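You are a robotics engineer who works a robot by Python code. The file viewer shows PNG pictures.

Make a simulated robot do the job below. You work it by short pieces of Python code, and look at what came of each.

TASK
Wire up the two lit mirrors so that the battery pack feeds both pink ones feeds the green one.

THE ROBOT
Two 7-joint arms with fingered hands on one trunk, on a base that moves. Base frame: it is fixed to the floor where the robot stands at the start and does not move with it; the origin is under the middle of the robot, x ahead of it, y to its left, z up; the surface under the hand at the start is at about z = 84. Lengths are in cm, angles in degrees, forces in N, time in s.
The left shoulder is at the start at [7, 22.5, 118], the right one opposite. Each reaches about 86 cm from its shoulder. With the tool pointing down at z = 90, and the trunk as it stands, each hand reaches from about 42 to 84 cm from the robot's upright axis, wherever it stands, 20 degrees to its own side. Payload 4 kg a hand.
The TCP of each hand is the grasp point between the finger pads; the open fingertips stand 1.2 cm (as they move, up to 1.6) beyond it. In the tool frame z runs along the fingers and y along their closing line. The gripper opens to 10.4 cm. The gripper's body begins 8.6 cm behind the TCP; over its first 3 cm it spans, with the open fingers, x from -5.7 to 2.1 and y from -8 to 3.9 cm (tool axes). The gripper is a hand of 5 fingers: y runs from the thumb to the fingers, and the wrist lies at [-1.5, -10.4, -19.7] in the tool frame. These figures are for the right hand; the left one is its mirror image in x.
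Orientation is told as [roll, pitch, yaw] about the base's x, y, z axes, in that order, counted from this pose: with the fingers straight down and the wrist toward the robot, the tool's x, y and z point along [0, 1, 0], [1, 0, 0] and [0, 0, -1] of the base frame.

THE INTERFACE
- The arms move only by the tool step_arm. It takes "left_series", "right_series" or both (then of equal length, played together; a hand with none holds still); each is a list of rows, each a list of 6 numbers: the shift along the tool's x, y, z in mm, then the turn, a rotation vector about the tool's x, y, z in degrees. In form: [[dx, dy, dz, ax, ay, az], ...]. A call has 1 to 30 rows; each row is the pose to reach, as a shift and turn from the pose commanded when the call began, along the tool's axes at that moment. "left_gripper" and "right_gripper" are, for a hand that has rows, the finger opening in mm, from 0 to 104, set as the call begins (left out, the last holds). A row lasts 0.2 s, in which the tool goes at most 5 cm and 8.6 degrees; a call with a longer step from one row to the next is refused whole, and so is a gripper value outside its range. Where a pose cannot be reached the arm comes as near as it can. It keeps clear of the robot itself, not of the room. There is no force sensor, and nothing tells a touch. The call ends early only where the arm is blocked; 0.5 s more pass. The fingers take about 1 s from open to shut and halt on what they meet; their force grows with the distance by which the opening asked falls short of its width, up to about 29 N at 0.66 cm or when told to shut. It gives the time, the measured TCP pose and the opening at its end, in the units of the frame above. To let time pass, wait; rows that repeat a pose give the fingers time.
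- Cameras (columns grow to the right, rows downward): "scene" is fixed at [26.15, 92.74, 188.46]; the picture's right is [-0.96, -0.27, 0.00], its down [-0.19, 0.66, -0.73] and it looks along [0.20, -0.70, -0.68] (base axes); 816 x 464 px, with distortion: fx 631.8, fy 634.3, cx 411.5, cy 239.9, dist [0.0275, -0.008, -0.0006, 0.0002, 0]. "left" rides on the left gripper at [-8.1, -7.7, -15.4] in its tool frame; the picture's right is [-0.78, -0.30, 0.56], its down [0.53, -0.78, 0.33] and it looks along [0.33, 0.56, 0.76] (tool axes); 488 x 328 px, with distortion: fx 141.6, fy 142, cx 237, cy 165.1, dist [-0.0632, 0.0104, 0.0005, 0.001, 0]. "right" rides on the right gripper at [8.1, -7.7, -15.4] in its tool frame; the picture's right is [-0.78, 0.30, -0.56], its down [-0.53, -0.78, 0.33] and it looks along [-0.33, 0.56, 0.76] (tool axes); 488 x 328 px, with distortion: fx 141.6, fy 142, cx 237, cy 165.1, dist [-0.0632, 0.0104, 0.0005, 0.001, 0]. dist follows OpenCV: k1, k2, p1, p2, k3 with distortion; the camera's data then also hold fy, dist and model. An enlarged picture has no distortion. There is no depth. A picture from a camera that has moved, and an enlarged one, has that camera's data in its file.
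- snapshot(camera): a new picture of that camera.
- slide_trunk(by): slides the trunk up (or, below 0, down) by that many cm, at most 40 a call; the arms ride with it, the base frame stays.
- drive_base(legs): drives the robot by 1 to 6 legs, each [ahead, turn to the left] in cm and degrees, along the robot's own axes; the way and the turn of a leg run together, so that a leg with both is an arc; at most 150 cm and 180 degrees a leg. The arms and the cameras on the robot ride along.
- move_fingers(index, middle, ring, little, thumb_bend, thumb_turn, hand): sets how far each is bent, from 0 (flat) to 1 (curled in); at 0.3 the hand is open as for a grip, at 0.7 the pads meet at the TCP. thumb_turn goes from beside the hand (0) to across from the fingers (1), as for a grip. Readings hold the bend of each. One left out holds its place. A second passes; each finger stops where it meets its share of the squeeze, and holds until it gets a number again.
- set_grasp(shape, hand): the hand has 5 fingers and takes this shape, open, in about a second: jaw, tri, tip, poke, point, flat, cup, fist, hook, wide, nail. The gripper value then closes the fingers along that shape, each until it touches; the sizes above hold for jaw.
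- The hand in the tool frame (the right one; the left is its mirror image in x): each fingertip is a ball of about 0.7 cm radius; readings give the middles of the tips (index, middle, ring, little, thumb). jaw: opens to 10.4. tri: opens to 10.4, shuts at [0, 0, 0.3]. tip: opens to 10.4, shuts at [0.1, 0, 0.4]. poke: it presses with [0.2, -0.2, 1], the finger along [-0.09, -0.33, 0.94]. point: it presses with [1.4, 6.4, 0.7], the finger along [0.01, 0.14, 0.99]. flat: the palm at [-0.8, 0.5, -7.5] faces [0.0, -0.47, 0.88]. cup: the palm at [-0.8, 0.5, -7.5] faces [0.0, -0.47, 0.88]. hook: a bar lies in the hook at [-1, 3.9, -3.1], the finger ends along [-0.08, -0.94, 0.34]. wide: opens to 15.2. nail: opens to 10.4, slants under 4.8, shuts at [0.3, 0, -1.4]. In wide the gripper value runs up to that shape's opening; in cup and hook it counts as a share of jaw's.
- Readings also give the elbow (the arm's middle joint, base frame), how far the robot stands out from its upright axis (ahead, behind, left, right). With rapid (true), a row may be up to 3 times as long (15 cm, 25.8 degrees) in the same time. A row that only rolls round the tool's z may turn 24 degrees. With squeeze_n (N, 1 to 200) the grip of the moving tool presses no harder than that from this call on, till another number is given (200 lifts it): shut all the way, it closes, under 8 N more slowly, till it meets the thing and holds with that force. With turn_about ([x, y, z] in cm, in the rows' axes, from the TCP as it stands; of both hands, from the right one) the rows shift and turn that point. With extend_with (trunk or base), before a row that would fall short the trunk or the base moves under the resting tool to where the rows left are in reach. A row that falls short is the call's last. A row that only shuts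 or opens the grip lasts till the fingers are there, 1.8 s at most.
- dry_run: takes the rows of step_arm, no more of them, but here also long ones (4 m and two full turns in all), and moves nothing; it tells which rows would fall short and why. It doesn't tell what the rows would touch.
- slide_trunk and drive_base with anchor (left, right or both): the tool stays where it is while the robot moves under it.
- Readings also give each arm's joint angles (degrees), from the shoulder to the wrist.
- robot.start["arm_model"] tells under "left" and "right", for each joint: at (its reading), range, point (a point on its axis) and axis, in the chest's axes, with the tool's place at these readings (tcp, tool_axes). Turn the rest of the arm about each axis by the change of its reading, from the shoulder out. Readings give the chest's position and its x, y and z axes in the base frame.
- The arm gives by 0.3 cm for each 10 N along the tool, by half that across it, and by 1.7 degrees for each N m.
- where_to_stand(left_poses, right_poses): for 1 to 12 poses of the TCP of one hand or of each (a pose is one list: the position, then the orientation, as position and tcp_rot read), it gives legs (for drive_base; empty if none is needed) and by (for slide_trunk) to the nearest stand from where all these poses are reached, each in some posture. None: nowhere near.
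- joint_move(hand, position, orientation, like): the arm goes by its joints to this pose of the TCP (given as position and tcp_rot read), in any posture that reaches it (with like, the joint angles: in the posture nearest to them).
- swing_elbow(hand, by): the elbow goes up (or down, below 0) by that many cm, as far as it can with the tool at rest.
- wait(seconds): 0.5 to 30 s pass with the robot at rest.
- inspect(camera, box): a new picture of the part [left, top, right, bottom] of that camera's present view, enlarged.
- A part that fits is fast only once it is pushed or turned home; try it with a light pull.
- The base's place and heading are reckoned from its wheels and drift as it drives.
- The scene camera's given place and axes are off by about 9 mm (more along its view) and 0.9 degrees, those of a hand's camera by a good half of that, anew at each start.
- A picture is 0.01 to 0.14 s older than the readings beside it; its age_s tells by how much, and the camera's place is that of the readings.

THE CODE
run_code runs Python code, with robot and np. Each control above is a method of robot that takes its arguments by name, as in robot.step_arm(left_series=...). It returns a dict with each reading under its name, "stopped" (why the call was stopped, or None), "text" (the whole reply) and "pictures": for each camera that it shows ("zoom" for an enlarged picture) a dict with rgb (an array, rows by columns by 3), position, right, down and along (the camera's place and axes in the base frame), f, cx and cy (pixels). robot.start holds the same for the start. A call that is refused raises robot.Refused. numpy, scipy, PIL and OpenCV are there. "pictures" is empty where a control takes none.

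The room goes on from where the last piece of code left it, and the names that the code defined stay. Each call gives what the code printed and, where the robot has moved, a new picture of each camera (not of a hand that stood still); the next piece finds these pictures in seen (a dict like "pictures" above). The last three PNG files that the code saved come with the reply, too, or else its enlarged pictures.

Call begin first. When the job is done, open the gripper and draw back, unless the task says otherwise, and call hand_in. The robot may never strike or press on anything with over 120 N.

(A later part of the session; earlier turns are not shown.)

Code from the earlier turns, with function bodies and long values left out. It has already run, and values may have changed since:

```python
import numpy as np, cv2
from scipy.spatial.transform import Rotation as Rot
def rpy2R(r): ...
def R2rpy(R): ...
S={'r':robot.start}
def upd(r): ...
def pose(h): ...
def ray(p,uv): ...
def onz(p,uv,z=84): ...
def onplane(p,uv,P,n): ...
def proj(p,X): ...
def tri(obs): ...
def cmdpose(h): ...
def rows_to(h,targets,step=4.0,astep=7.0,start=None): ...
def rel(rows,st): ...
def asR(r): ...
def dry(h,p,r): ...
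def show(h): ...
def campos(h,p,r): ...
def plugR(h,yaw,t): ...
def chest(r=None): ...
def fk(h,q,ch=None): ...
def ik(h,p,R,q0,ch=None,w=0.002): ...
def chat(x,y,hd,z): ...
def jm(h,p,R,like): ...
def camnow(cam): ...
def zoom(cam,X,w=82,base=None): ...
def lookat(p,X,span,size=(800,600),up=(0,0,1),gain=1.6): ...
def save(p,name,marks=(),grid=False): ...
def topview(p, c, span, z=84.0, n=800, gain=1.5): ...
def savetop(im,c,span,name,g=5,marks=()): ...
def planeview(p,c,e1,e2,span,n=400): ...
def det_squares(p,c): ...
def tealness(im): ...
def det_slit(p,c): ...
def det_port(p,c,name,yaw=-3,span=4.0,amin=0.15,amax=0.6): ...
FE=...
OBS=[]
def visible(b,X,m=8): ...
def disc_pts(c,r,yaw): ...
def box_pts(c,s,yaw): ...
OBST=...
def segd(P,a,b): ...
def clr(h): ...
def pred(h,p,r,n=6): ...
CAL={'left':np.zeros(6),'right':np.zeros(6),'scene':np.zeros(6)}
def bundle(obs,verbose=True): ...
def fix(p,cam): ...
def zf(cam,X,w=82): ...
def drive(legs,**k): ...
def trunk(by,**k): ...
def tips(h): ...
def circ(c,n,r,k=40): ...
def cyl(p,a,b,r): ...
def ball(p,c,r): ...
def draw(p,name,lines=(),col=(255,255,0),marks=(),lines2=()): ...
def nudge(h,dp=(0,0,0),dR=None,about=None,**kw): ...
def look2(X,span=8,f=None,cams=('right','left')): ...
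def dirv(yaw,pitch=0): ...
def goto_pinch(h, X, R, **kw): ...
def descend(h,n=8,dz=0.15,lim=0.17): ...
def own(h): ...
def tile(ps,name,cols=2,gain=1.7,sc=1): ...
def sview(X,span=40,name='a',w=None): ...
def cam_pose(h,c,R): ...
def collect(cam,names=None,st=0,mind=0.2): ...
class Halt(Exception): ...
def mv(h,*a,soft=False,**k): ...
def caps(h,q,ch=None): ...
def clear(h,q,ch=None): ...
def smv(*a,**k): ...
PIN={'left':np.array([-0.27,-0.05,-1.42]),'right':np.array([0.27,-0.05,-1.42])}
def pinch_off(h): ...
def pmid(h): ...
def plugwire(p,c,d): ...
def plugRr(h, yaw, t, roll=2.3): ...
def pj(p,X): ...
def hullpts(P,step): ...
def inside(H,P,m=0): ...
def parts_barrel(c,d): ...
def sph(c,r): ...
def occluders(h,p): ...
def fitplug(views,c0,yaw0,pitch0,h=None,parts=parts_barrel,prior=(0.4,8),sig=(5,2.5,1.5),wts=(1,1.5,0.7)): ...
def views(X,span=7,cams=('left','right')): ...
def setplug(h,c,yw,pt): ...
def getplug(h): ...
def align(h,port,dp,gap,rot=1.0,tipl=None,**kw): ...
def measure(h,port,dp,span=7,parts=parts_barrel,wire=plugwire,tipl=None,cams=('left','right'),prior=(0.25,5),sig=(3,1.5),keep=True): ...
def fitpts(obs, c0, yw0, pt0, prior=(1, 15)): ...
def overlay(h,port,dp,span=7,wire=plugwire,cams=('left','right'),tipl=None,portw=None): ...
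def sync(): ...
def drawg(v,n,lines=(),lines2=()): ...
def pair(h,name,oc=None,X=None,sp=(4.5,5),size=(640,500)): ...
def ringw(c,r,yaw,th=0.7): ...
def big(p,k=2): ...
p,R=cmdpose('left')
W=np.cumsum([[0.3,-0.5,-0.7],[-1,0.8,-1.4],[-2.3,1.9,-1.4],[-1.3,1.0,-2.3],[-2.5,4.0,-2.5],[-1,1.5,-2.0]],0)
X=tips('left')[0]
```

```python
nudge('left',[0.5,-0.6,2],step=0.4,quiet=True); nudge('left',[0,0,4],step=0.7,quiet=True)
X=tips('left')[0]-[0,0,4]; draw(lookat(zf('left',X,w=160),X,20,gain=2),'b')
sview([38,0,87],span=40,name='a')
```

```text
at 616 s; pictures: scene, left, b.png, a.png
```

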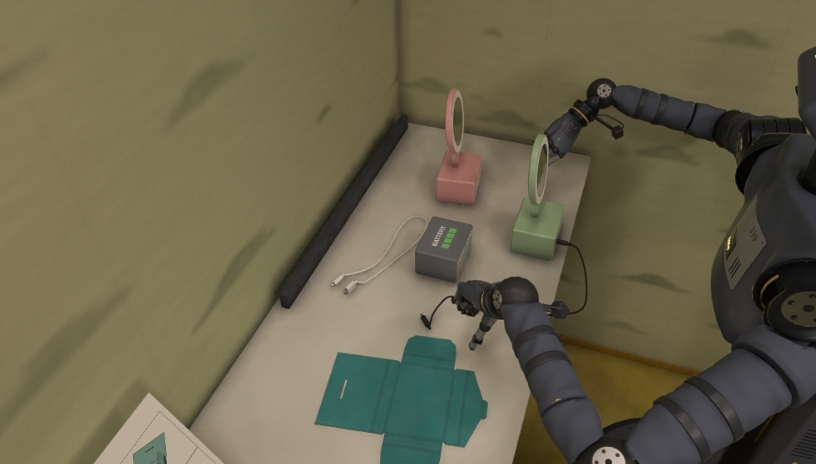

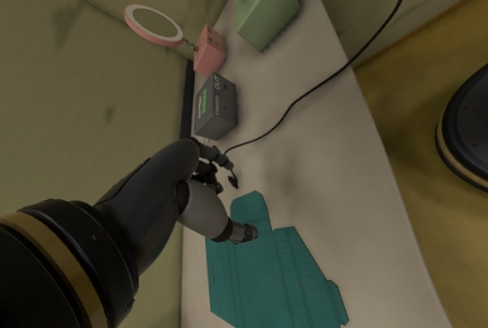

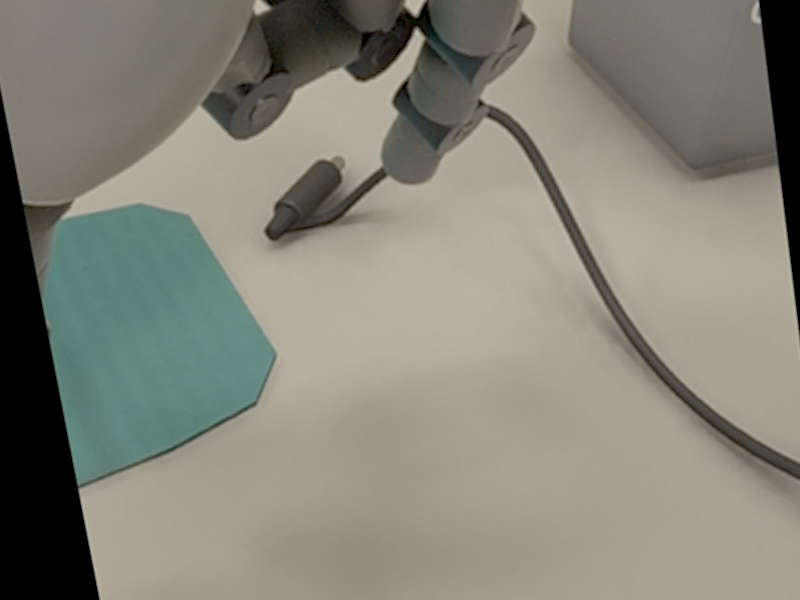

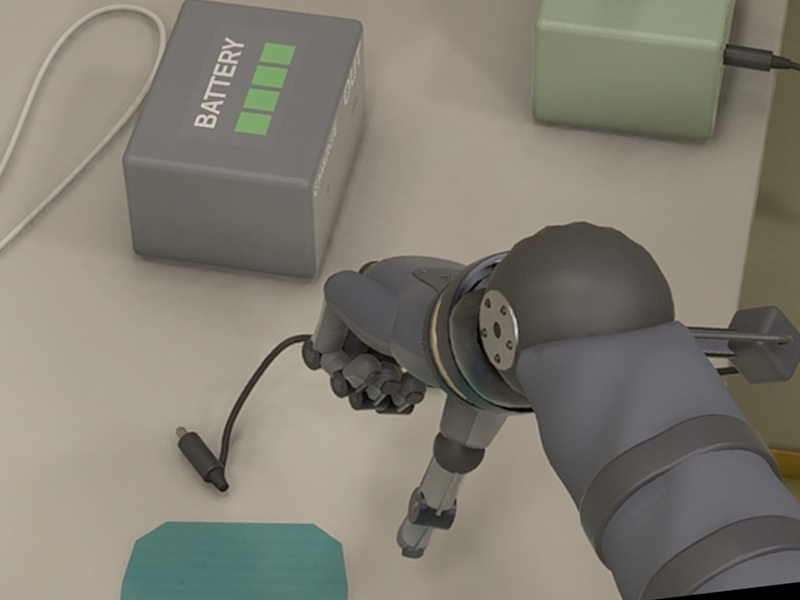

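```python
smv('left',[50,20,97],[0,-2,-25])
c=(45,4); zl=zf('left',[*c,84.6],w=130); savetop(topview(zl,c,20,z=84.55,gain=2),c,20,'a',g=2)
```

```text
left [49.79, 20.0, 96.81] [-0.4, -1.9, -24.7] open 8.04 J [69.1, 35.8, -64.3, 80.8, 61.4, -61.8, 15.9] el [15.48, 43.95, 111.35] t 619.5 stop None
   clear [(17.7, 'knuck', 'table'), (18.4, 'wrist', 'table'), (21.9, 'upper', 'table')]
at 620 s; pictures: scene, left, a.png
```

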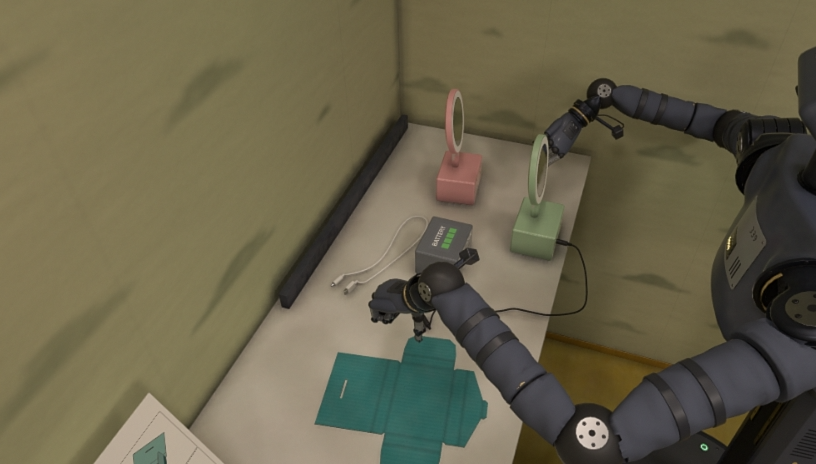

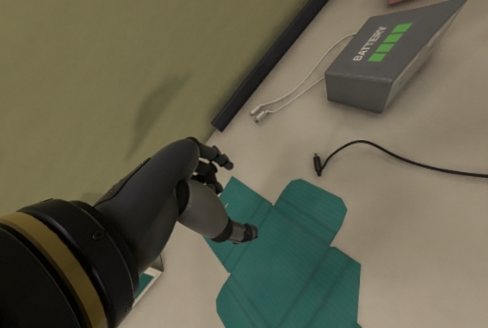

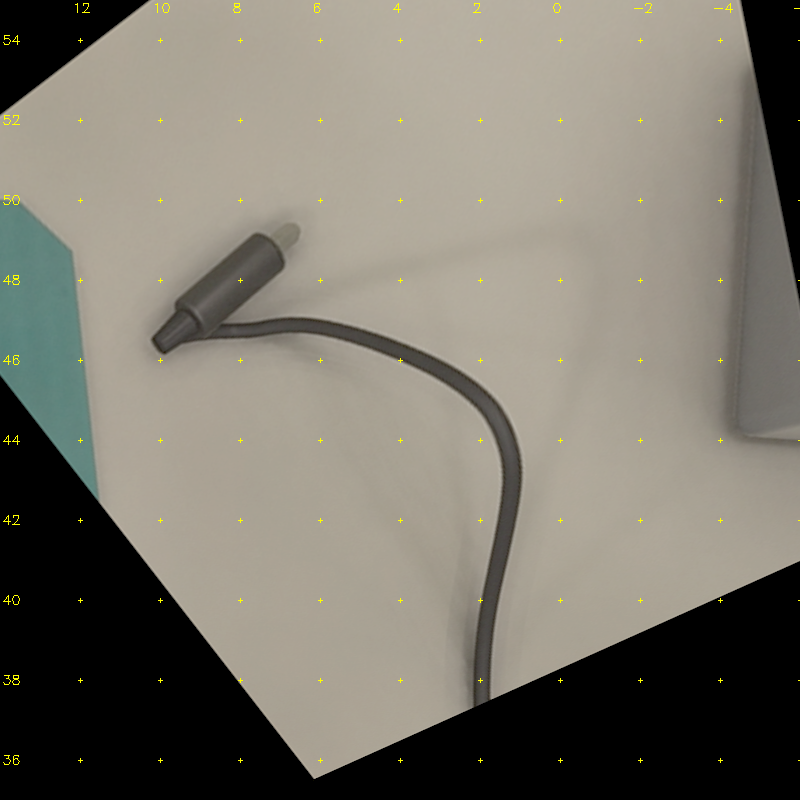

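```python
x=upd(robot.set_grasp(shape='poke',hand='left')); print(x['left_fingertips'])
Rp=rpy2R([0,0,-25])@Rot.from_euler('x',-18,degrees=True).as_matrix(); print(Rp@np.array([0.09,-0.33,0.94]))
ft=np.array(x['left_fingertips'][0])
def goto_tip(h,X,R,**kw):
    pm,Rm=pose(h); pc,Rc=cmdpose(h); return mv(h,np.array(X)-R@ft+(pc-pm),R,**kw)
print(pred('left',np.array([48.3,3.3,85.2])-Rp@ft,Rp))
goto_tip('left',[48.3,3.3,91],Rp,step=3)
goto_tip('left',[48.3,3.3,85.3],Rp,step=1); print(tips('left')[0],clr('left'))
X=tips('left')[0]; draw(lookat(zf('left',X,w=140),X,16,gain=2),'a')
```

```text
[[-0.14, 0.67, 0.48], [0.91, -0.4, -4.19], [2.49, -0.7, -4.91], [3.79, -0.85, -5.5], [-1.03, 0.09, -3.91]]
[ 0.02  0.09 -1.  ]
((5.0, 'knuck', 'bat'), array([ 50.,  21., -67.,  83.,  19., -45.,  42.]), np.float64(0.0), array([ 14.08,  35.93, 101.32]))
left [47.78, 3.76, 91.39] [-0.2, -17.9, -24.6] open 0.01 J [57.7, 22.8, -68.5, 88.6, 25.5, -51.6, 43.9] el [16.13, 37.13, 104.64] t 622.9 stop None
left [47.51, 3.62, 85.68] [-0.2, -17.8, -24.6] open 0.01 J [52.3, 21.3, -69.1, 83.8, 19.8, -45.6, 44.9] el [14.67, 36.22, 101.99] t 624.6 stop None
[47.58  3.39 85.47] [(4.8, 'knuck', 'bat'), (5.5, 'pip', 'bat'), (6.0, 'wrist', 'table')]
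at 625 s; pictures: scene, left, a.png
```

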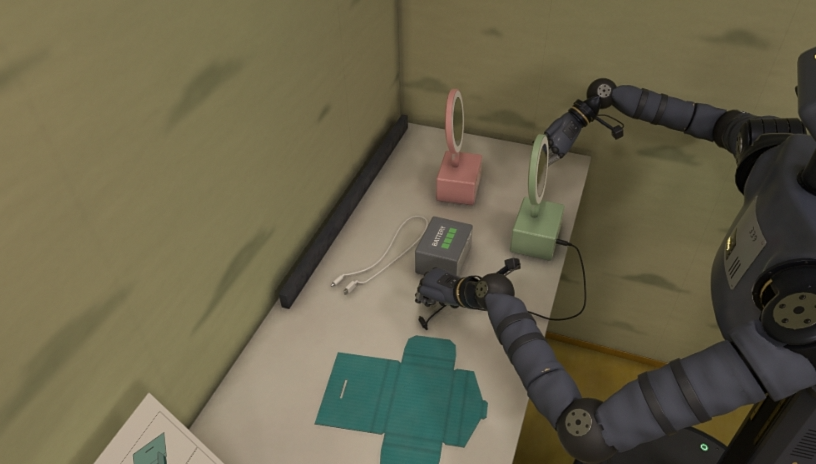

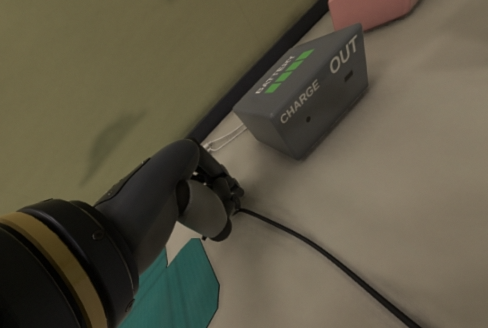

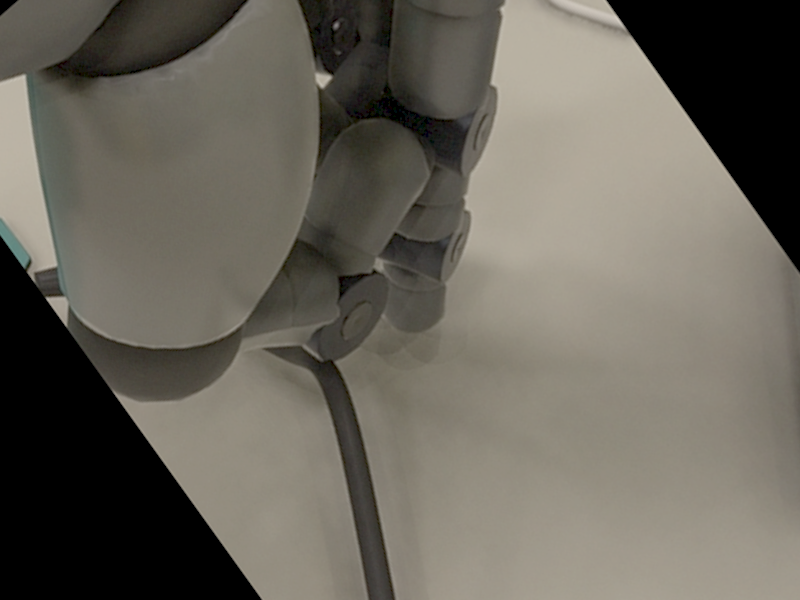

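```python
nudge('left',[0,0,-0.45],quiet=True)
nudge('left',[-4,3,0],step=0.5,quiet=True); nudge('left',[-3,3.2,0],step=0.5,quiet=True); print(tips('left')[0])
sview([42,5,86],span=30,name='a')
nudge('left',[1.2,-1.5,0.3],step=0.5,quiet=True); nudge('left',[0,0,7],step=0.8,quiet=True)
smv('left',[48,20,98],[0,-2,-25])
c=(43,6); zl=zf('left',[*c,84.6],w=130); savetop(topview(zl,c,20,z=84.55,gain=2),c,20,'b',g=2)
```

```text
[40.8   9.68 84.75]
left [47.97, 19.84, 97.87] [-0.5, -1.9, -25.1] open 0.01 J [69.2, 38.3, -64.4, 86.3, 61.3, -63.5, 18.8] el [14.49, 45.09, 112.02] t 637.2 stop None
   clear [(18.7, 'knuck', 'table'), (19.4, 'wrist', 'table'), (22.5, 'upper', 'table')]
at 637 s; pictures: scene, left, a.png, b.png
```

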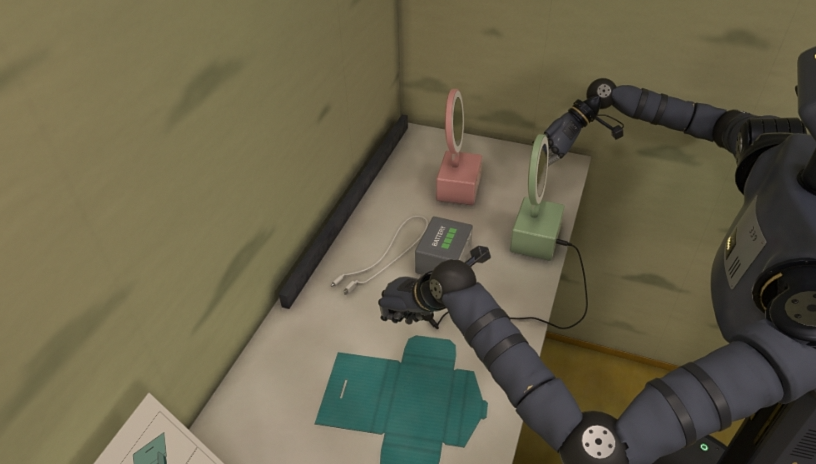

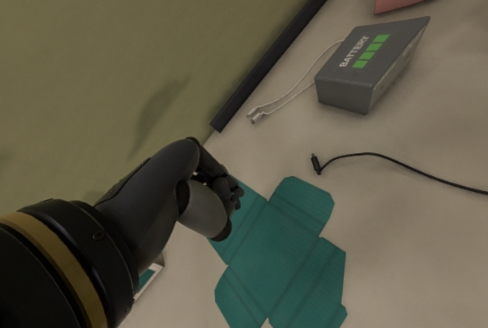

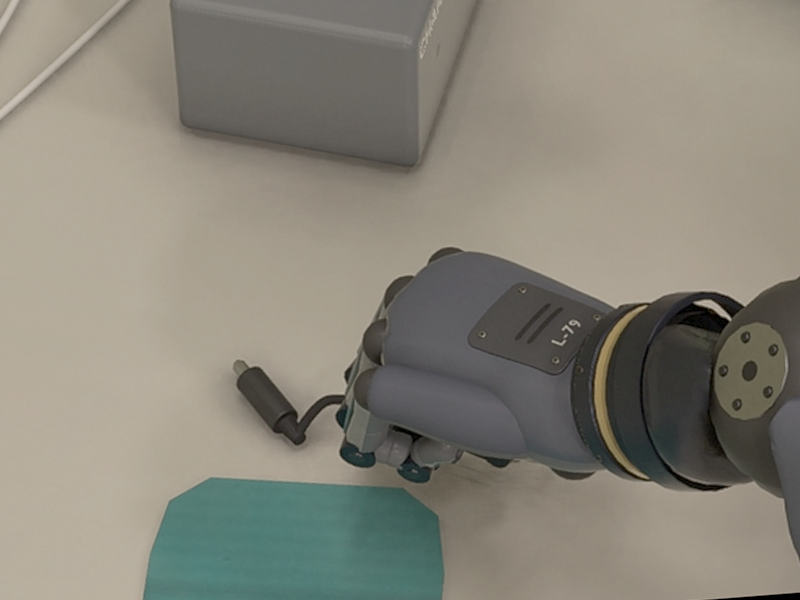

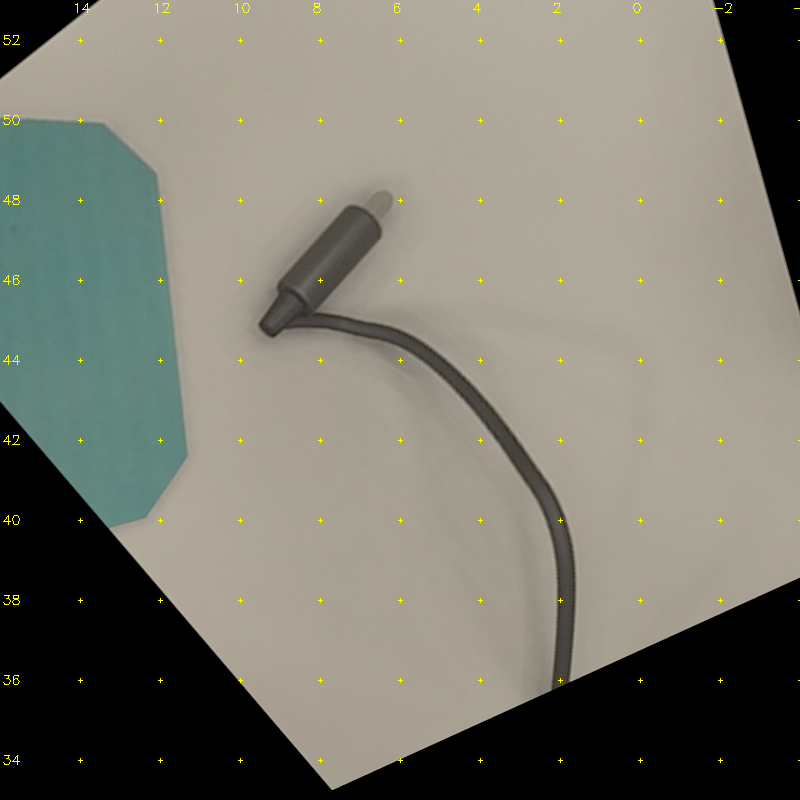

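```python
smv('left',[36,44,104],[0,-2,-30])
x=upd(robot.set_grasp(shape='nail',hand='left')); mv('left',grip=19,hold=2,quiet=True)
mv('right',grip=26,hold=2,quiet=True)
def pgo(h,X,R,**k): return smv(h,np.array(X,float)-R@PIN[h],R,**k)
collect('right',names=['pIN','pOUT'],st=5)
for X,yaw,t in [([36,-41.5,91],-4,42),([39,-40,91],-20,30),([40,-41.8,88.5],-4,42),([37,-42,96],-15,20)]:
    pgo('right',X,plugRr('right',yaw,t),minc=2.0); collect('right',names=['pIN','pOUT'],st=5)
save(camnow('right'),'a')
```

```text
left [35.93, 44.01, 103.74] [-0.3, -2.3, -29.9] open 0.01 J [62.0, 78.0, -53.5, 97.2, 95.5, -61.5, -15.1] el [-3.19, 57.91, 117.76] t 641.6 stop None
   clear [(24.7, 'knuck', 'table'), (25.4, 'wrist', 'table'), (31.0, 'upper', 'right upper')]
right [('pIN', [45.9, -35.67, 88.23]), ('pOUT', [45.39, -42.19, 88.58])]
right [37.24, -41.56, 90.07] [-42.2, -2.1, 86.2] open 2.54 J [5.3, 58.1, 2.6, 84.9, 103.5, -61.9, -115.6] el [-6.03, -47.27, 103.86] t 647.0 stop None
   clear [(5.1, 'fore', 'rwall'), (5.6, 'pip', 'gbase'), (5.7, 'upper', 'rwall')]
right []
right [39.98, -40.26, 89.72] [-29.9, -2.5, 70.0] open 2.54 J [16.8, 58.2, -9.4, 85.3, 90.0, -58.3, -85.5] el [-3.15, -47.06, 104.67] t 648.8 stop None
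   clear [(4.5, 'pip', 'pbase'), (5.1, 'knuck', 'gbase'), (5.2, 'tips', 'pbase')]
right [('pOUT', [45.41, -41.79, 88.75])]
right [41.07, -41.81, 87.56] [-42.1, -2.4, 85.9] open 2.54 J [17.1, 52.8, -5.0, 73.6, 100.5, -63.7, -120.0] el [-1.94, -45.58, 102.35] t 650.6 stop None
   clear [(3.9, 'pip', 'pbase'), (4.9, 'tips', 'pbase'), (5.1, 'fore', 'rwall')]
right [('pOUT', [45.39, -42.16, 88.41])]
right [37.73, -41.93, 94.82] [-19.7, -2.2, 75.0] open 2.54 J [28.2, 61.6, -12.2, 79.4, 96.6, -76.9, -84.6] el [-0.52, -47.88, 107.65] t 653.1 stop None
   clear [(5.4, 'upper', 'rwall'), (5.8, 'fore', 'rwall'), (5.9, 'knuck', 'gring')]
right []
at 653 s; pictures: scene, right, left, a.png
```

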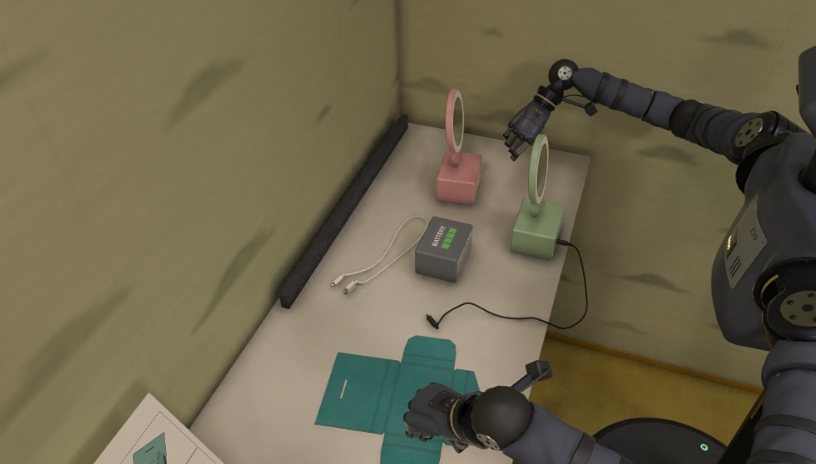

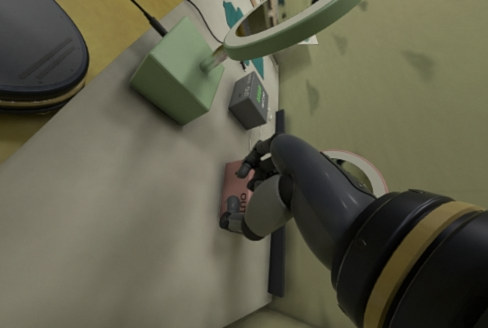

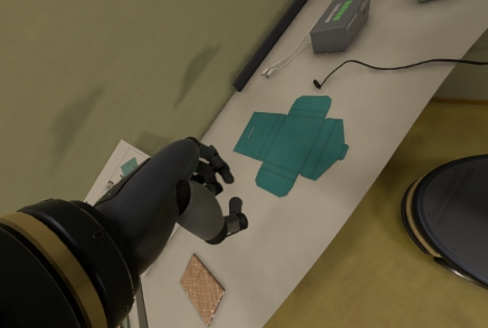

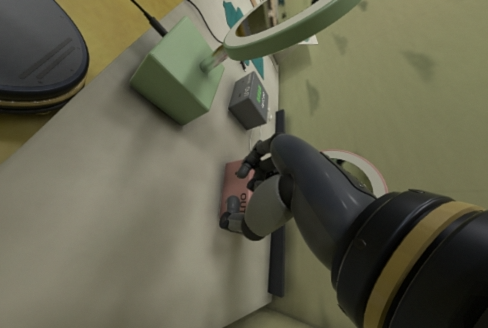

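```python
import inspect as _i
PT=bundle(OBS,verbose=False)
for k,v in PT.items(): print(k,np.round(v,2))
print(CAL)
for h in ('left','right'):
    print(h,pose(h))
print([k for k in S['r'].keys()])
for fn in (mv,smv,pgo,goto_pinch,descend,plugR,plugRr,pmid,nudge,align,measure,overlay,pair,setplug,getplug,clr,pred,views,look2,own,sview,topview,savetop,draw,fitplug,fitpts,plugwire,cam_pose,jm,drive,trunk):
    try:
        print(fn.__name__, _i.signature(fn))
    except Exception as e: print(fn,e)
print(OBST)
```

```text
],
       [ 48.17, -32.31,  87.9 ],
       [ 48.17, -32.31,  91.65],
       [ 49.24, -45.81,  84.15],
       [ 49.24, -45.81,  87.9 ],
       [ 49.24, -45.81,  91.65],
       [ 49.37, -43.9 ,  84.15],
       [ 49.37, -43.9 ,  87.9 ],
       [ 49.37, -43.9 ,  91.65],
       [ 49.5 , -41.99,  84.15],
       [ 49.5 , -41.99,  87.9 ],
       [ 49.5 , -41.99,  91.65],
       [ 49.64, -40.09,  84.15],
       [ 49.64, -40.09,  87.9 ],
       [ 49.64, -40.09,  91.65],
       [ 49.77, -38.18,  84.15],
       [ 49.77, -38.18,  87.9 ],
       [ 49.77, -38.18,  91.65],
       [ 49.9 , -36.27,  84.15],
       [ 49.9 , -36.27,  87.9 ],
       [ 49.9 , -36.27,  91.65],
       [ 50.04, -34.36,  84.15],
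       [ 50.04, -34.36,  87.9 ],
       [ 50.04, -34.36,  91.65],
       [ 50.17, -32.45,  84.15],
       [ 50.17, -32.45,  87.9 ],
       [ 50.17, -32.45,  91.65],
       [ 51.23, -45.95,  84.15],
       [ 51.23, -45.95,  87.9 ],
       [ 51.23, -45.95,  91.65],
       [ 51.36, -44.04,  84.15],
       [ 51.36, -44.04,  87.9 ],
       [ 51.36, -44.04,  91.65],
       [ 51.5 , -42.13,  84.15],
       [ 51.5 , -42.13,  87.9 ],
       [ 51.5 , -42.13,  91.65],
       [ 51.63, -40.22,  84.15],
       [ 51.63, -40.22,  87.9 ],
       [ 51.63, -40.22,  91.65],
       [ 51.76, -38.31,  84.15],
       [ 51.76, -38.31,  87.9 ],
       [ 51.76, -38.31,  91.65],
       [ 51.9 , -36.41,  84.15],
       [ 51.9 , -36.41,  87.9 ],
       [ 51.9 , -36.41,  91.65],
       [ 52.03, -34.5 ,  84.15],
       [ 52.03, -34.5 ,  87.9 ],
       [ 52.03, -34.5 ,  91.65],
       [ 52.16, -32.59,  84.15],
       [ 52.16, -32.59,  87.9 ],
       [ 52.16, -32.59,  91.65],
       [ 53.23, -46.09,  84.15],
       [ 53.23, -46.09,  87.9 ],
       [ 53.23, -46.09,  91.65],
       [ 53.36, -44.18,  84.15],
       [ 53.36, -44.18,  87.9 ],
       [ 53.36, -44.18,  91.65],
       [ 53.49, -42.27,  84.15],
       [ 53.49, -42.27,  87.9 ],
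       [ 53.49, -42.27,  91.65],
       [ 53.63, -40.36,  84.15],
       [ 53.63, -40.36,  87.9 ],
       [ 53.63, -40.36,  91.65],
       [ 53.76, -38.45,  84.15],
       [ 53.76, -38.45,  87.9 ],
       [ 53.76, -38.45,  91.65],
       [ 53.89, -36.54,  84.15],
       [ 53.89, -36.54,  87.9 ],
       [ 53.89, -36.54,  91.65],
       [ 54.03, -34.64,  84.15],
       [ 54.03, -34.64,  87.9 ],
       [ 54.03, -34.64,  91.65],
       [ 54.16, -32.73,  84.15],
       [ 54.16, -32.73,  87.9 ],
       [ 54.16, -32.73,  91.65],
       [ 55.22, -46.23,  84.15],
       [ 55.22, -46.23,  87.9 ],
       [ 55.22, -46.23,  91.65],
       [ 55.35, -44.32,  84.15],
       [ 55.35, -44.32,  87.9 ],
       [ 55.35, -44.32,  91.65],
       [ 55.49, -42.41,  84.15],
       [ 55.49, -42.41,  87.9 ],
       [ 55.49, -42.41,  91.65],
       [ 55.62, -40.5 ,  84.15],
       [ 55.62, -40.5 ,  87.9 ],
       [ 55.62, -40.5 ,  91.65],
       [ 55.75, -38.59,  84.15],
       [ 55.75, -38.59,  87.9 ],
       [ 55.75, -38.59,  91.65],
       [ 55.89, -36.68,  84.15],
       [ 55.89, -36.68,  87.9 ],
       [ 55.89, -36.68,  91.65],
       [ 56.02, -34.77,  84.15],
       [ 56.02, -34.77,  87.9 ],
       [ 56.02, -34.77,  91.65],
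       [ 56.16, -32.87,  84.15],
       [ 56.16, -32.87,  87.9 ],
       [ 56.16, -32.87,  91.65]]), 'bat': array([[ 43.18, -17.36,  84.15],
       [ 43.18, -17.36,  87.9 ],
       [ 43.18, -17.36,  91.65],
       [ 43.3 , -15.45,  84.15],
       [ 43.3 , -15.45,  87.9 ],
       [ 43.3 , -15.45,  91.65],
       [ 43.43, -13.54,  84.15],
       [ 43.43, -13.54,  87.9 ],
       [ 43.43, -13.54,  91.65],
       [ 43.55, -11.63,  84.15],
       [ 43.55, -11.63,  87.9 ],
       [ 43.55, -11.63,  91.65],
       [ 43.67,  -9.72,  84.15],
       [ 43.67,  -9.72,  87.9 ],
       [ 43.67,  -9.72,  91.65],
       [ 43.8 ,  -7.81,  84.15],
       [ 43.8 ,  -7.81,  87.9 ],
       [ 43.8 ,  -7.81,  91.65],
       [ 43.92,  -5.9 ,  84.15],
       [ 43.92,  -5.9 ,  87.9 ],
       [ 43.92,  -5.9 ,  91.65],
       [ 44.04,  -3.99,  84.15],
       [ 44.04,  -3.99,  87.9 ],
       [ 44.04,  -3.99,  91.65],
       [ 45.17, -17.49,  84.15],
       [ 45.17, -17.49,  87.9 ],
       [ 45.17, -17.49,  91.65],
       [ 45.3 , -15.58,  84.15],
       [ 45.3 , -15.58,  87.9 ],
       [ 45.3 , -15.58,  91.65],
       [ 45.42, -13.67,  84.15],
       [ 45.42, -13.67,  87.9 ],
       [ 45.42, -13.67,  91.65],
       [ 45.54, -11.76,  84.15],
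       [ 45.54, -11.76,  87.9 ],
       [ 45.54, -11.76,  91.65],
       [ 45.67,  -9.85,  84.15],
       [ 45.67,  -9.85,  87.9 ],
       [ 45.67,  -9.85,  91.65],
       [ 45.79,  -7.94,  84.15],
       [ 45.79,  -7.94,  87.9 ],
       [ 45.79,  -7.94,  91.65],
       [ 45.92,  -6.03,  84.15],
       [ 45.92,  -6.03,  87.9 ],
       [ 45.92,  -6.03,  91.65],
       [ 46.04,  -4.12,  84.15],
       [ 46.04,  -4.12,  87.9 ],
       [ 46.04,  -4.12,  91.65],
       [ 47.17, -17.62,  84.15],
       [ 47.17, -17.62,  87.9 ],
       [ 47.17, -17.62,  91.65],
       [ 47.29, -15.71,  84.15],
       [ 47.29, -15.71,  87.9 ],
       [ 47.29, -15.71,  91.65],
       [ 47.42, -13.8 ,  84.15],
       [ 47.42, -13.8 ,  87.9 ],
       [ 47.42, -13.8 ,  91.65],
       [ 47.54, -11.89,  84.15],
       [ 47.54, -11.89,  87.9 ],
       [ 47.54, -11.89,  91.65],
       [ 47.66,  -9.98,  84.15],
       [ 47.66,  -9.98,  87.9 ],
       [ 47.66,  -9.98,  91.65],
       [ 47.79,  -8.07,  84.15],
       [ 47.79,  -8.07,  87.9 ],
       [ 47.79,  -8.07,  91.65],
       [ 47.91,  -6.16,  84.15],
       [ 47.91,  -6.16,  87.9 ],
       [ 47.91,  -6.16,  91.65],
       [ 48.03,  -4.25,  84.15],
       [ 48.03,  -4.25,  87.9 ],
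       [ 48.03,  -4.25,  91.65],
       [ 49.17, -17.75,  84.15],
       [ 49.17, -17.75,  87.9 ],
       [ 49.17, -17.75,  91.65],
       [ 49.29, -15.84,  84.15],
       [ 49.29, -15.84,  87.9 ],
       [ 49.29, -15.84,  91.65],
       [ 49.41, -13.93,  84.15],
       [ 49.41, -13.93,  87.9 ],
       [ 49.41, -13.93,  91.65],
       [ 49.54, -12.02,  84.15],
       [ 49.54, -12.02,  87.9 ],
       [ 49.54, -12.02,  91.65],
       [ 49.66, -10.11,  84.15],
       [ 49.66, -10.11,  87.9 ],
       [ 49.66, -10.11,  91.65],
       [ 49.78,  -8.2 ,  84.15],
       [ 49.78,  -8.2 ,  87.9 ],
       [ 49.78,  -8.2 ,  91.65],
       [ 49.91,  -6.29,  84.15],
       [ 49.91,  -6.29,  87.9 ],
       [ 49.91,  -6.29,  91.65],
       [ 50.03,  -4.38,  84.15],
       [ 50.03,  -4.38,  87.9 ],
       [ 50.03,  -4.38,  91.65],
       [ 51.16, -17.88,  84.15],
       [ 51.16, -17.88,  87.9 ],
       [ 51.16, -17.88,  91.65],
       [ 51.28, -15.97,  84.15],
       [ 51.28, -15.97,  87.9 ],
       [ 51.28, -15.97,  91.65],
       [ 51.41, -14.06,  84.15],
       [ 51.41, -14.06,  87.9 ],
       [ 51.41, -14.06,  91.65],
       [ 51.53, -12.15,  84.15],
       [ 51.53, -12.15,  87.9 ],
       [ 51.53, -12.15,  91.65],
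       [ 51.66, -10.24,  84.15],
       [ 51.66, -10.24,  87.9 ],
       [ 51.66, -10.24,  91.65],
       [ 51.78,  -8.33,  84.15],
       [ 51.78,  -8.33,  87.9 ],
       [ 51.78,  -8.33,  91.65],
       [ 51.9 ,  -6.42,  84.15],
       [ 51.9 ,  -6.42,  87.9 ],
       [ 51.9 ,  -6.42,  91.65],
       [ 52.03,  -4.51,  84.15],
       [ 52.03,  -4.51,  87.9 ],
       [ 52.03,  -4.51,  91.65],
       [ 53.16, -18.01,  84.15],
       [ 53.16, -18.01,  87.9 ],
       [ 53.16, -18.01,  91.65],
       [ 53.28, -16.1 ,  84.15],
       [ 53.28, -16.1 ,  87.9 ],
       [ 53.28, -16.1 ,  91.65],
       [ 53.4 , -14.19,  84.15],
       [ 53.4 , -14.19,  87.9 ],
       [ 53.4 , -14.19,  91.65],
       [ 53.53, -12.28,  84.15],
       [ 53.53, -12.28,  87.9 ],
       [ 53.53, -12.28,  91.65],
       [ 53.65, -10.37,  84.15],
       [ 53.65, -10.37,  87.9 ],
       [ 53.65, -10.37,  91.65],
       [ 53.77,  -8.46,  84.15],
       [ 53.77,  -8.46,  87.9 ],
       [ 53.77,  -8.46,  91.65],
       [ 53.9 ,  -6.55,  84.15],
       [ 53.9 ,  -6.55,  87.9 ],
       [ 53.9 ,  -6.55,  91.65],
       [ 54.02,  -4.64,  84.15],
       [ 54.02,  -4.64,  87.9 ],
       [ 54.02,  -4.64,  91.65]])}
at 653 s; pictures: none, as the robot has not moved
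```

```python
for k,v in PT.items(): print(k,np.round(v,2))
for h in ('left','right'):
    print(h,pose(h))
print([k for k in S['r'].keys()])
print(list(OBST.keys()), PIN)
```

```text
(0, 'G0') [47.97 -8.21 91.72]
(0, 'G1') [ 47.85 -10.    91.71]
(0, 'G2') [ 47.73 -11.8   91.7 ]
(0, 'G3') [ 47.62 -13.6   91.68]
(0, 'bOUT') [ 43.69 -13.84  88.13]
(0, 'slit') [59.22 28.64 84.38]
(1, 'slit') [59.34 28.53 84.6 ]
(2, 'bCH') [44.   -7.59 88.07]
(2, 'gIN') [ 24.13 -20.64  88.17]
(2, 'gOUT') [ 23.76 -27.01  88.17]
(2, 'pIN') [ 45.95 -35.64  88.23]
(3, 'G0') [47.53 -8.18 91.8 ]
(3, 'G1') [47.44 -9.97 91.79]
(3, 'G2') [ 47.36 -11.75  91.77]
(3, 'G3') [ 47.27 -13.54  91.76]
(3, 'bCH') [43.76 -7.4  88.2 ]
(3, 'bOUT') [ 43.33 -13.8   88.22]
(3, 'gIN') [ 24.03 -20.37  88.1 ]
(3, 'gOUT') [ 23.68 -26.79  88.09]
(4, 'gOUT') [ 23.72 -26.71  88.14]
(5, 'pIN') [2393316.99 1081828.76 -970054.61]
(5, 'pOUT') [ 46.92 -41.75  88.02]
left (array([ 35.86,  44.07, 103.74]), array([[ 0.5 ,  0.87,  0.03],
       [ 0.87, -0.5 , -0.02],
       [-0.01,  0.04, -1.  ]]))
right (array([ 37.73, -41.93,  94.82]), array([[-0.91,  0.26,  0.33],
       [ 0.26,  0.97, -0.05],
       [-0.34,  0.04, -0.94]]))
['stopped', 'text', 'clock', 'left_position', 'left_tcp_rot', 'left_opening', 'left_shape', 'left_bend', 'left_fingertips', 'left_joint angles', 'left_elbow', 'right_position', 'right_tcp_rot', 'right_opening', 'right_shape', 'right_bend', 'right_fingertips', 'right_joint angles', 'right_elbow', "right joints allow a turn about the tool's z of", 'trunk travel left (down, up)', 'robot x, y, heading', 'stands out', 'chest position', 'chest axes', 'pictures']
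['gring', 'pring', 'gbase', 'pbase', 'bat'] {'left': array([-0.27, -0.05, -1.42]), 'right': array([ 0.27, -0.05, -1.42])}
at 653 s; pictures: none, as the robot has not moved
```

```python
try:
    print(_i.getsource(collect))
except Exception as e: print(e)
print(FE.keys() if hasattr(FE,'keys') else FE)
print([ (o[0],o[1],o[2]) if not isinstance(o,dict) else list(o.keys()) for o in OBS[-3:]] if False else type(OBS[-1]), len(OBS))
print([type(x) for x in OBS[-1]])
print(clr('right'))
p=camnow('right'); 
from PIL import Image
Image.fromarray(p['rgb']).resize((976,656)).save('a.png')
p=camnow('scene'); Image.fromarray(p['rgb']).save('b.png')
```

```text
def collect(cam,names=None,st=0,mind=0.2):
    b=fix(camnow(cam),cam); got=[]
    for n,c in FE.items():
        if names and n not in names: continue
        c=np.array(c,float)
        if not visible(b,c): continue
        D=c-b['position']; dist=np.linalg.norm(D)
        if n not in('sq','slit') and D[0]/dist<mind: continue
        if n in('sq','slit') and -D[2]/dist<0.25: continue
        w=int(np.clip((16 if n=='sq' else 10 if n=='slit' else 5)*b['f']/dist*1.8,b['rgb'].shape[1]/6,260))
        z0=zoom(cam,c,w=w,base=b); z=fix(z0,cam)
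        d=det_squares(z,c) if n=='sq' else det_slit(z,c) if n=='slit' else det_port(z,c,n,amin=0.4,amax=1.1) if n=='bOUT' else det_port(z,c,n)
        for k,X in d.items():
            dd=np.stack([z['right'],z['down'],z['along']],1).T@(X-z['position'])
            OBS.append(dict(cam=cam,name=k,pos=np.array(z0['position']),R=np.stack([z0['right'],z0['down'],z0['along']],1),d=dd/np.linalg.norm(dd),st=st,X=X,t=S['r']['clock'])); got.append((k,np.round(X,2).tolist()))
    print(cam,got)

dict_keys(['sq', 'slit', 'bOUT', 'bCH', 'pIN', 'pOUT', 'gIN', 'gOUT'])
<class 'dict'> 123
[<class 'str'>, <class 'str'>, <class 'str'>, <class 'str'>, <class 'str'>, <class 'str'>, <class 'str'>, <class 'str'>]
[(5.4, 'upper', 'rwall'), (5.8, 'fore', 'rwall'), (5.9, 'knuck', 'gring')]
at 653 s; pictures: a.png, b.png
```

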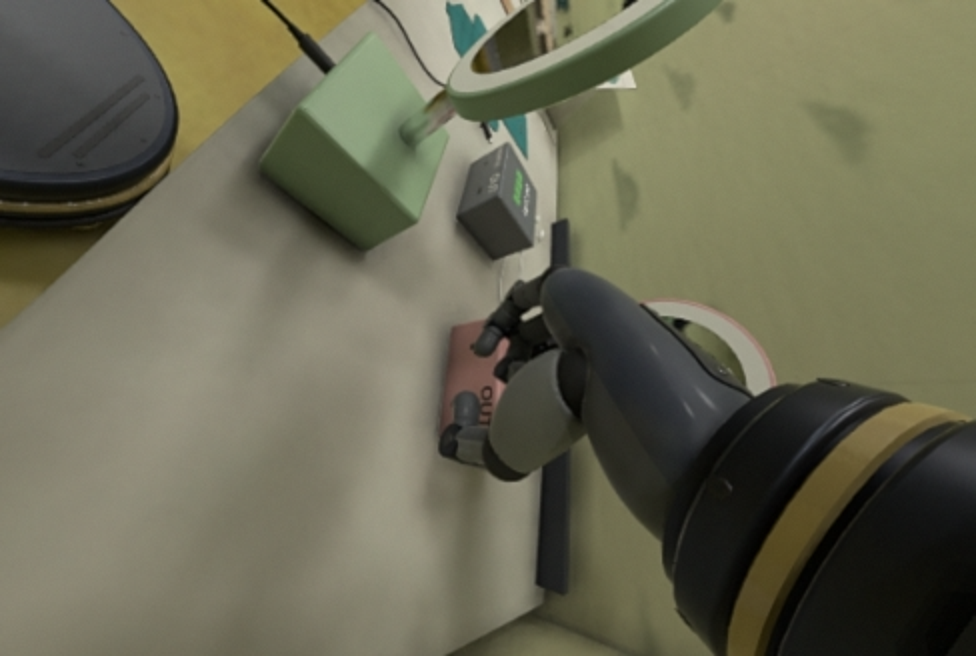

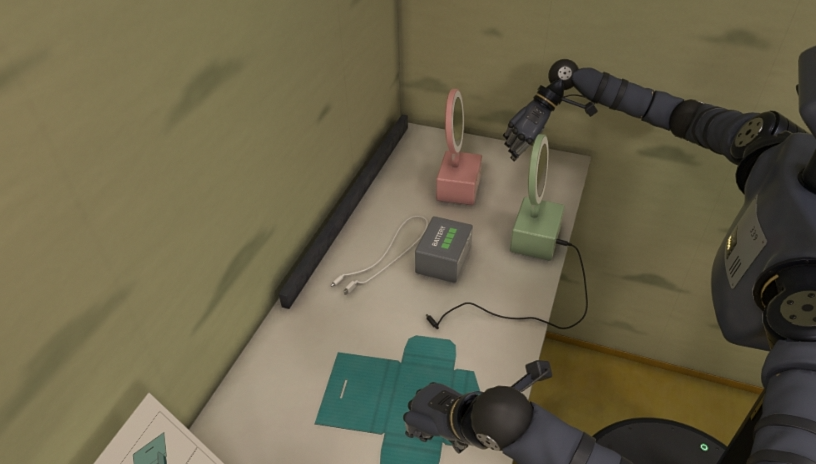

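```python
print(pmid('right'))
```

```text
[ 37.   -41.83  96.06]
at 653 s; pictures: none, as the robot has not moved
```

```python
def simpath(h,wps,n=5):
    p0,Ra=cmdpose(h); q=np.array(S['r'][h+'_joint angles'],float)
    for X,R in wps:
        p=np.array(X,float)-R@PIN[h]
        rv=Rot.from_matrix(Ra.T@R).as_rotvec(); worst=None; em=0
        for i in range(1,n+1):
            q,e,pts=ik(h,p0+(p-p0)*i/n,Ra@Rot.from_rotvec(rv*i/n).as_matrix(),q)
            c=clear(h,q)[0]; em=max(em,e)
            if worst is None or c<worst: worst=c
        print(X,'worst',float(worst[0]),worst[1:],'q',np.round(q),'err',round(em,2),'elbow',np.round(pts[3],1))
        p0,Ra=p,R
print(R2rpy(plugRr('right',-4,42)))
simpath('right',[((32,-42,92),plugRr('right',-4,30)),((22,-40,95),plugRr('right',-4,25)),((17,-32,97),plugRr('right',-4,25)),((17,-16,97),plugRr('right',-4,25)),((26,-6,96),plugRr('right',-20,30)),((40,8,93),plugRr('right',-42,42))])
```

```text
[-42.   -2.3  86. ]
(32, -42, 92) worst 4.2 ('upper', 'rwall') q [   3.   63.    4.   87.  105.  -70. -105.] err 0.0 elbow [ -7.2 -48.8 106.4]
(22, -40, 95) worst 3.5 ('upper', 'rwall') q [-25.  59.  35. 107. 103. -78. -95.] err 0.0 elbow [-15.3 -48.3 106. ]
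(17, -32, 97) worst 4.4 ('upper', 'rwall') q [-33.  52.  42. 128.  98. -77. -81.] err 0.0 elbow [-19.2 -46.3 104.2]
(17, -16, 97) worst 4.7 ('upper', 'rwall') q [ -8.  61.   0. 144.  74. -64. -46.] err 0.73 elbow [-10.1 -48.  104.7]
(26, -6, 96) worst 5.9 ('tips', 'gbase') q [ 21.  32. -34. 137.  31. -81. -22.] err 0.52 elbow [  1.7 -35.9  95.1]
(40, 8, 93) worst 7.6 ('upper', 'gbase') q [ 36.   0. -52.  96. -11. -80.  -7.] err 0.0 elbow [ 10.2 -17.5  95.1]
at 653 s; pictures: none, as the robot has not moved
```

```python
OBS[:]=[o for o in OBS if o['st']!=5]
drive([[-8,0]])
print(S['r']['robot x, y, heading'],S['r']['chest position'],pose('right')[0],clr('right'))
simpath('right',[((43,-42,88.3),plugRr('right',-4,42)),((32,-42,92),plugRr('right',-4,42)),((22,-40,95),plugRr('right',-4,36)),((19,-32,97),plugRr('right',-4,36)),((19,-16,97),plugRr('right',-4,36)),((26,-6,96),plugRr('right',-20,36)),((40,8,93),plugRr('right',-42,42)),((46.5,7.7,85),plugRr('right',-42,42))])
```

```text
base [-25.41, 3.29, 0.7] None [-25.22, 3.18, 120.94]
left [27.86, 44.01, 103.68] [-0.3, -2.2, -29.7] open 1.91 J [62.0, 78.0, -53.5, 97.3, 95.4, -61.5, -14.9] el [-11.01, 57.75, 117.87] t 654.7 stop None
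right [29.85, -42.07, 94.66] [-19.7, -2.2, 75.1] open 2.54 J [28.2, 61.6, -12.2, 79.5, 96.7, -76.8, -84.7] el [-8.46, -47.77, 107.72] t 654.7 stop None
[-25.41, 3.29, 0.7] [-25.22, 3.18, 120.94] [ 29.85 -42.07  94.66] [(4.6, 'knuck', 'gring'), (4.9, 'upper', 'rwall'), (5.4, 'fore', 'rwall')]
(43, -42, 88.3) worst 1.2 ('pip', 'pbase') q [  50.   40.  -17.   36.   92.  -70. -133.] err 0.0 elbow [  3.1 -39.6 105.6]
(32, -42, 92) worst 3.4 ('pip', 'pbase') q [  18.   55.   -4.   77.  101.  -66. -116.] err 0.0 elbow [-10.  -46.2 103.6]
(22, -40, 95) worst 3.4 ('upper', 'rwall') q [ -12.   62.   19.  100.  104.  -66. -103.] err 0.0 elbow [-18.8 -48.7 106. ]
(19, -32, 97) worst 3.4 ('upper', 'rwall') q [-18.  61.  23. 118.  96. -61. -87.] err 0.0 elbow [-20.8 -48.4 105.7]
(19, -16, 97) worst 3.5 ('upper', 'rwall') q [  7.  51. -10. 133.  65. -63. -55.] err 0.0 elbow [-13.1 -44.7 100.5]
(26, -6, 96) worst 5.3 ('tips', 'gbase') q [ 24.  25. -30. 124.  29. -77. -34.] err 0.0 elbow [ -3.8 -32.4  94.1]
(40, 8, 93) worst 8.4 ('wrist', 'gring') q [ 41.  -6. -43.  79. -10. -69. -14.] err 0.0 elbow [  4.5 -14.3  97.2]
(46.5, 7.7, 85) worst 2.6 ('knuck', 'table') q [ 47. -10. -43.  51. -12. -48.  -9.] err 0.0 elbow [  6.4 -12.1  99.8]
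at 655 s; pictures: scene, right, left
```

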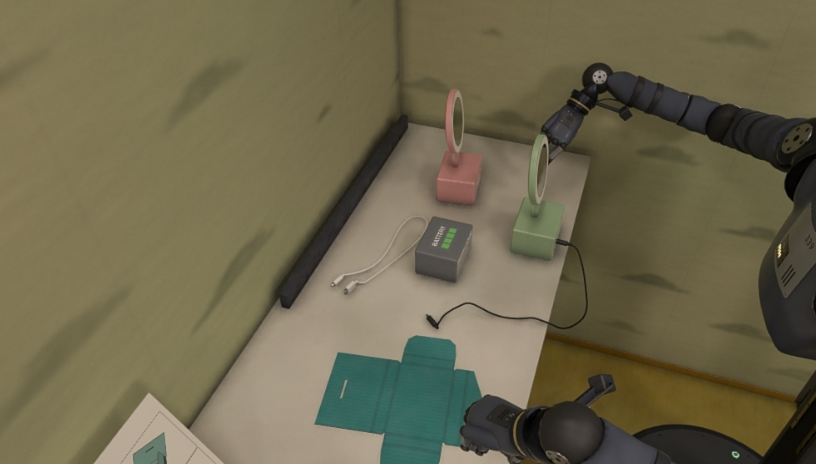

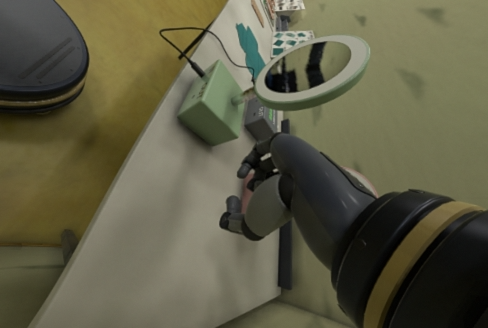

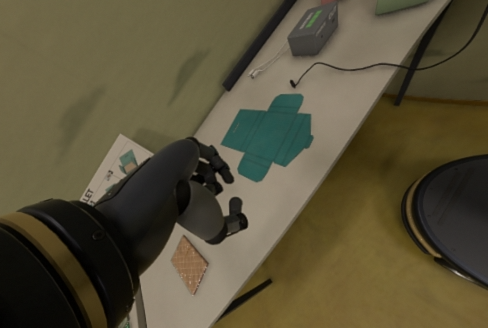

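```python
R42=plugRr('right',-4,42)
for X in [(34,-43,90.5),(39,-42,88.3),(38,-45.5,87.5)]:
    pgo('right',X,R42,minc=1.5)
    print(clr('right'))
    collect('right',names=['pIN','pOUT','gOUT','bOUT'],st=6)
p=camnow('right'); Image.fromarray(p['rgb']).resize((976,656)).save('a.png')
```

```text
right [34.98, -42.83, 89.69] [-42.2, -2.4, 86.0] open 2.54 J [23.6, 52.5, -6.4, 69.5, 99.1, -67.2, -119.5] el [-8.09, -45.42, 103.06] t 656.4 stop None
   clear [(3.4, 'fore', 'rwall'), (4.3, 'wrist', 'rwall'), (6.7, 'cam', 'rwall')]
[(3.4, 'fore', 'rwall'), (4.3, 'wrist', 'rwall'), (6.7, 'cam', 'rwall')]
right [('pIN', [45.91, -35.43, 88.3])]
right [40.31, -42.0, 87.59] [-42.0, -2.4, 85.9] open 2.54 J [37.1, 44.7, -12.6, 53.3, 94.1, -68.4, -125.8] el [-2.15, -41.97, 103.15] t 657.8 stop None
   clear [(4.6, 'pip', 'pbase'), (4.7, 'fore', 'rwall'), (5.6, 'wrist', 'rwall')]
[(4.6, 'pip', 'pbase'), (4.7, 'fore', 'rwall'), (5.6, 'wrist', 'rwall')]
right [('bOUT', [43.72, -13.43, 88.11]), ('pIN', [45.89, -35.7, 88.29]), ('pOUT', [45.39, -42.25, 88.48])]
!! not moving on: clearance ((1.3, 'fore', 'rwall'), array([  39.,   45.,  -12.,   46.,   96.,  -71., -133.]), np.float64(0.0), array([ -1.72, -42.51, 103.98]))
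right [40.31, -42.0, 87.59] [-42.0, -2.4, 85.9] open 2.54 J [37.1, 44.7, -12.6, 53.3, 94.1, -68.4, -125.8] el [-2.15, -41.97, 103.15] t 657.8 stop None
Traceback (most recent call last):
  File "code123", line 4, in <module>
    pgo('right',X,R42,minc=1.5)
    ~~~^^^^^^^^^^^^^^^^^^^^^^^^
  File "code116", line 4, in pgo
    def pgo(h,X,R,**k): return smv(h,np.array(X,float)-R@PIN[h],R,**k)
                               ~~~^^^^^^^^^^^^^^^^^^^^^^^^^^^^^^^^^^^^
  File "code58", line 26, in smv
    if not _smv(*a,**k): raise Halt('clearance')
                         ^^^^^^^^^^^^^^^^^^^^^^^
Halt: clearance
at 658 s; pictures: scene, right, 971_zoom.png, 972_zoom.png, 973_zoom.png
```

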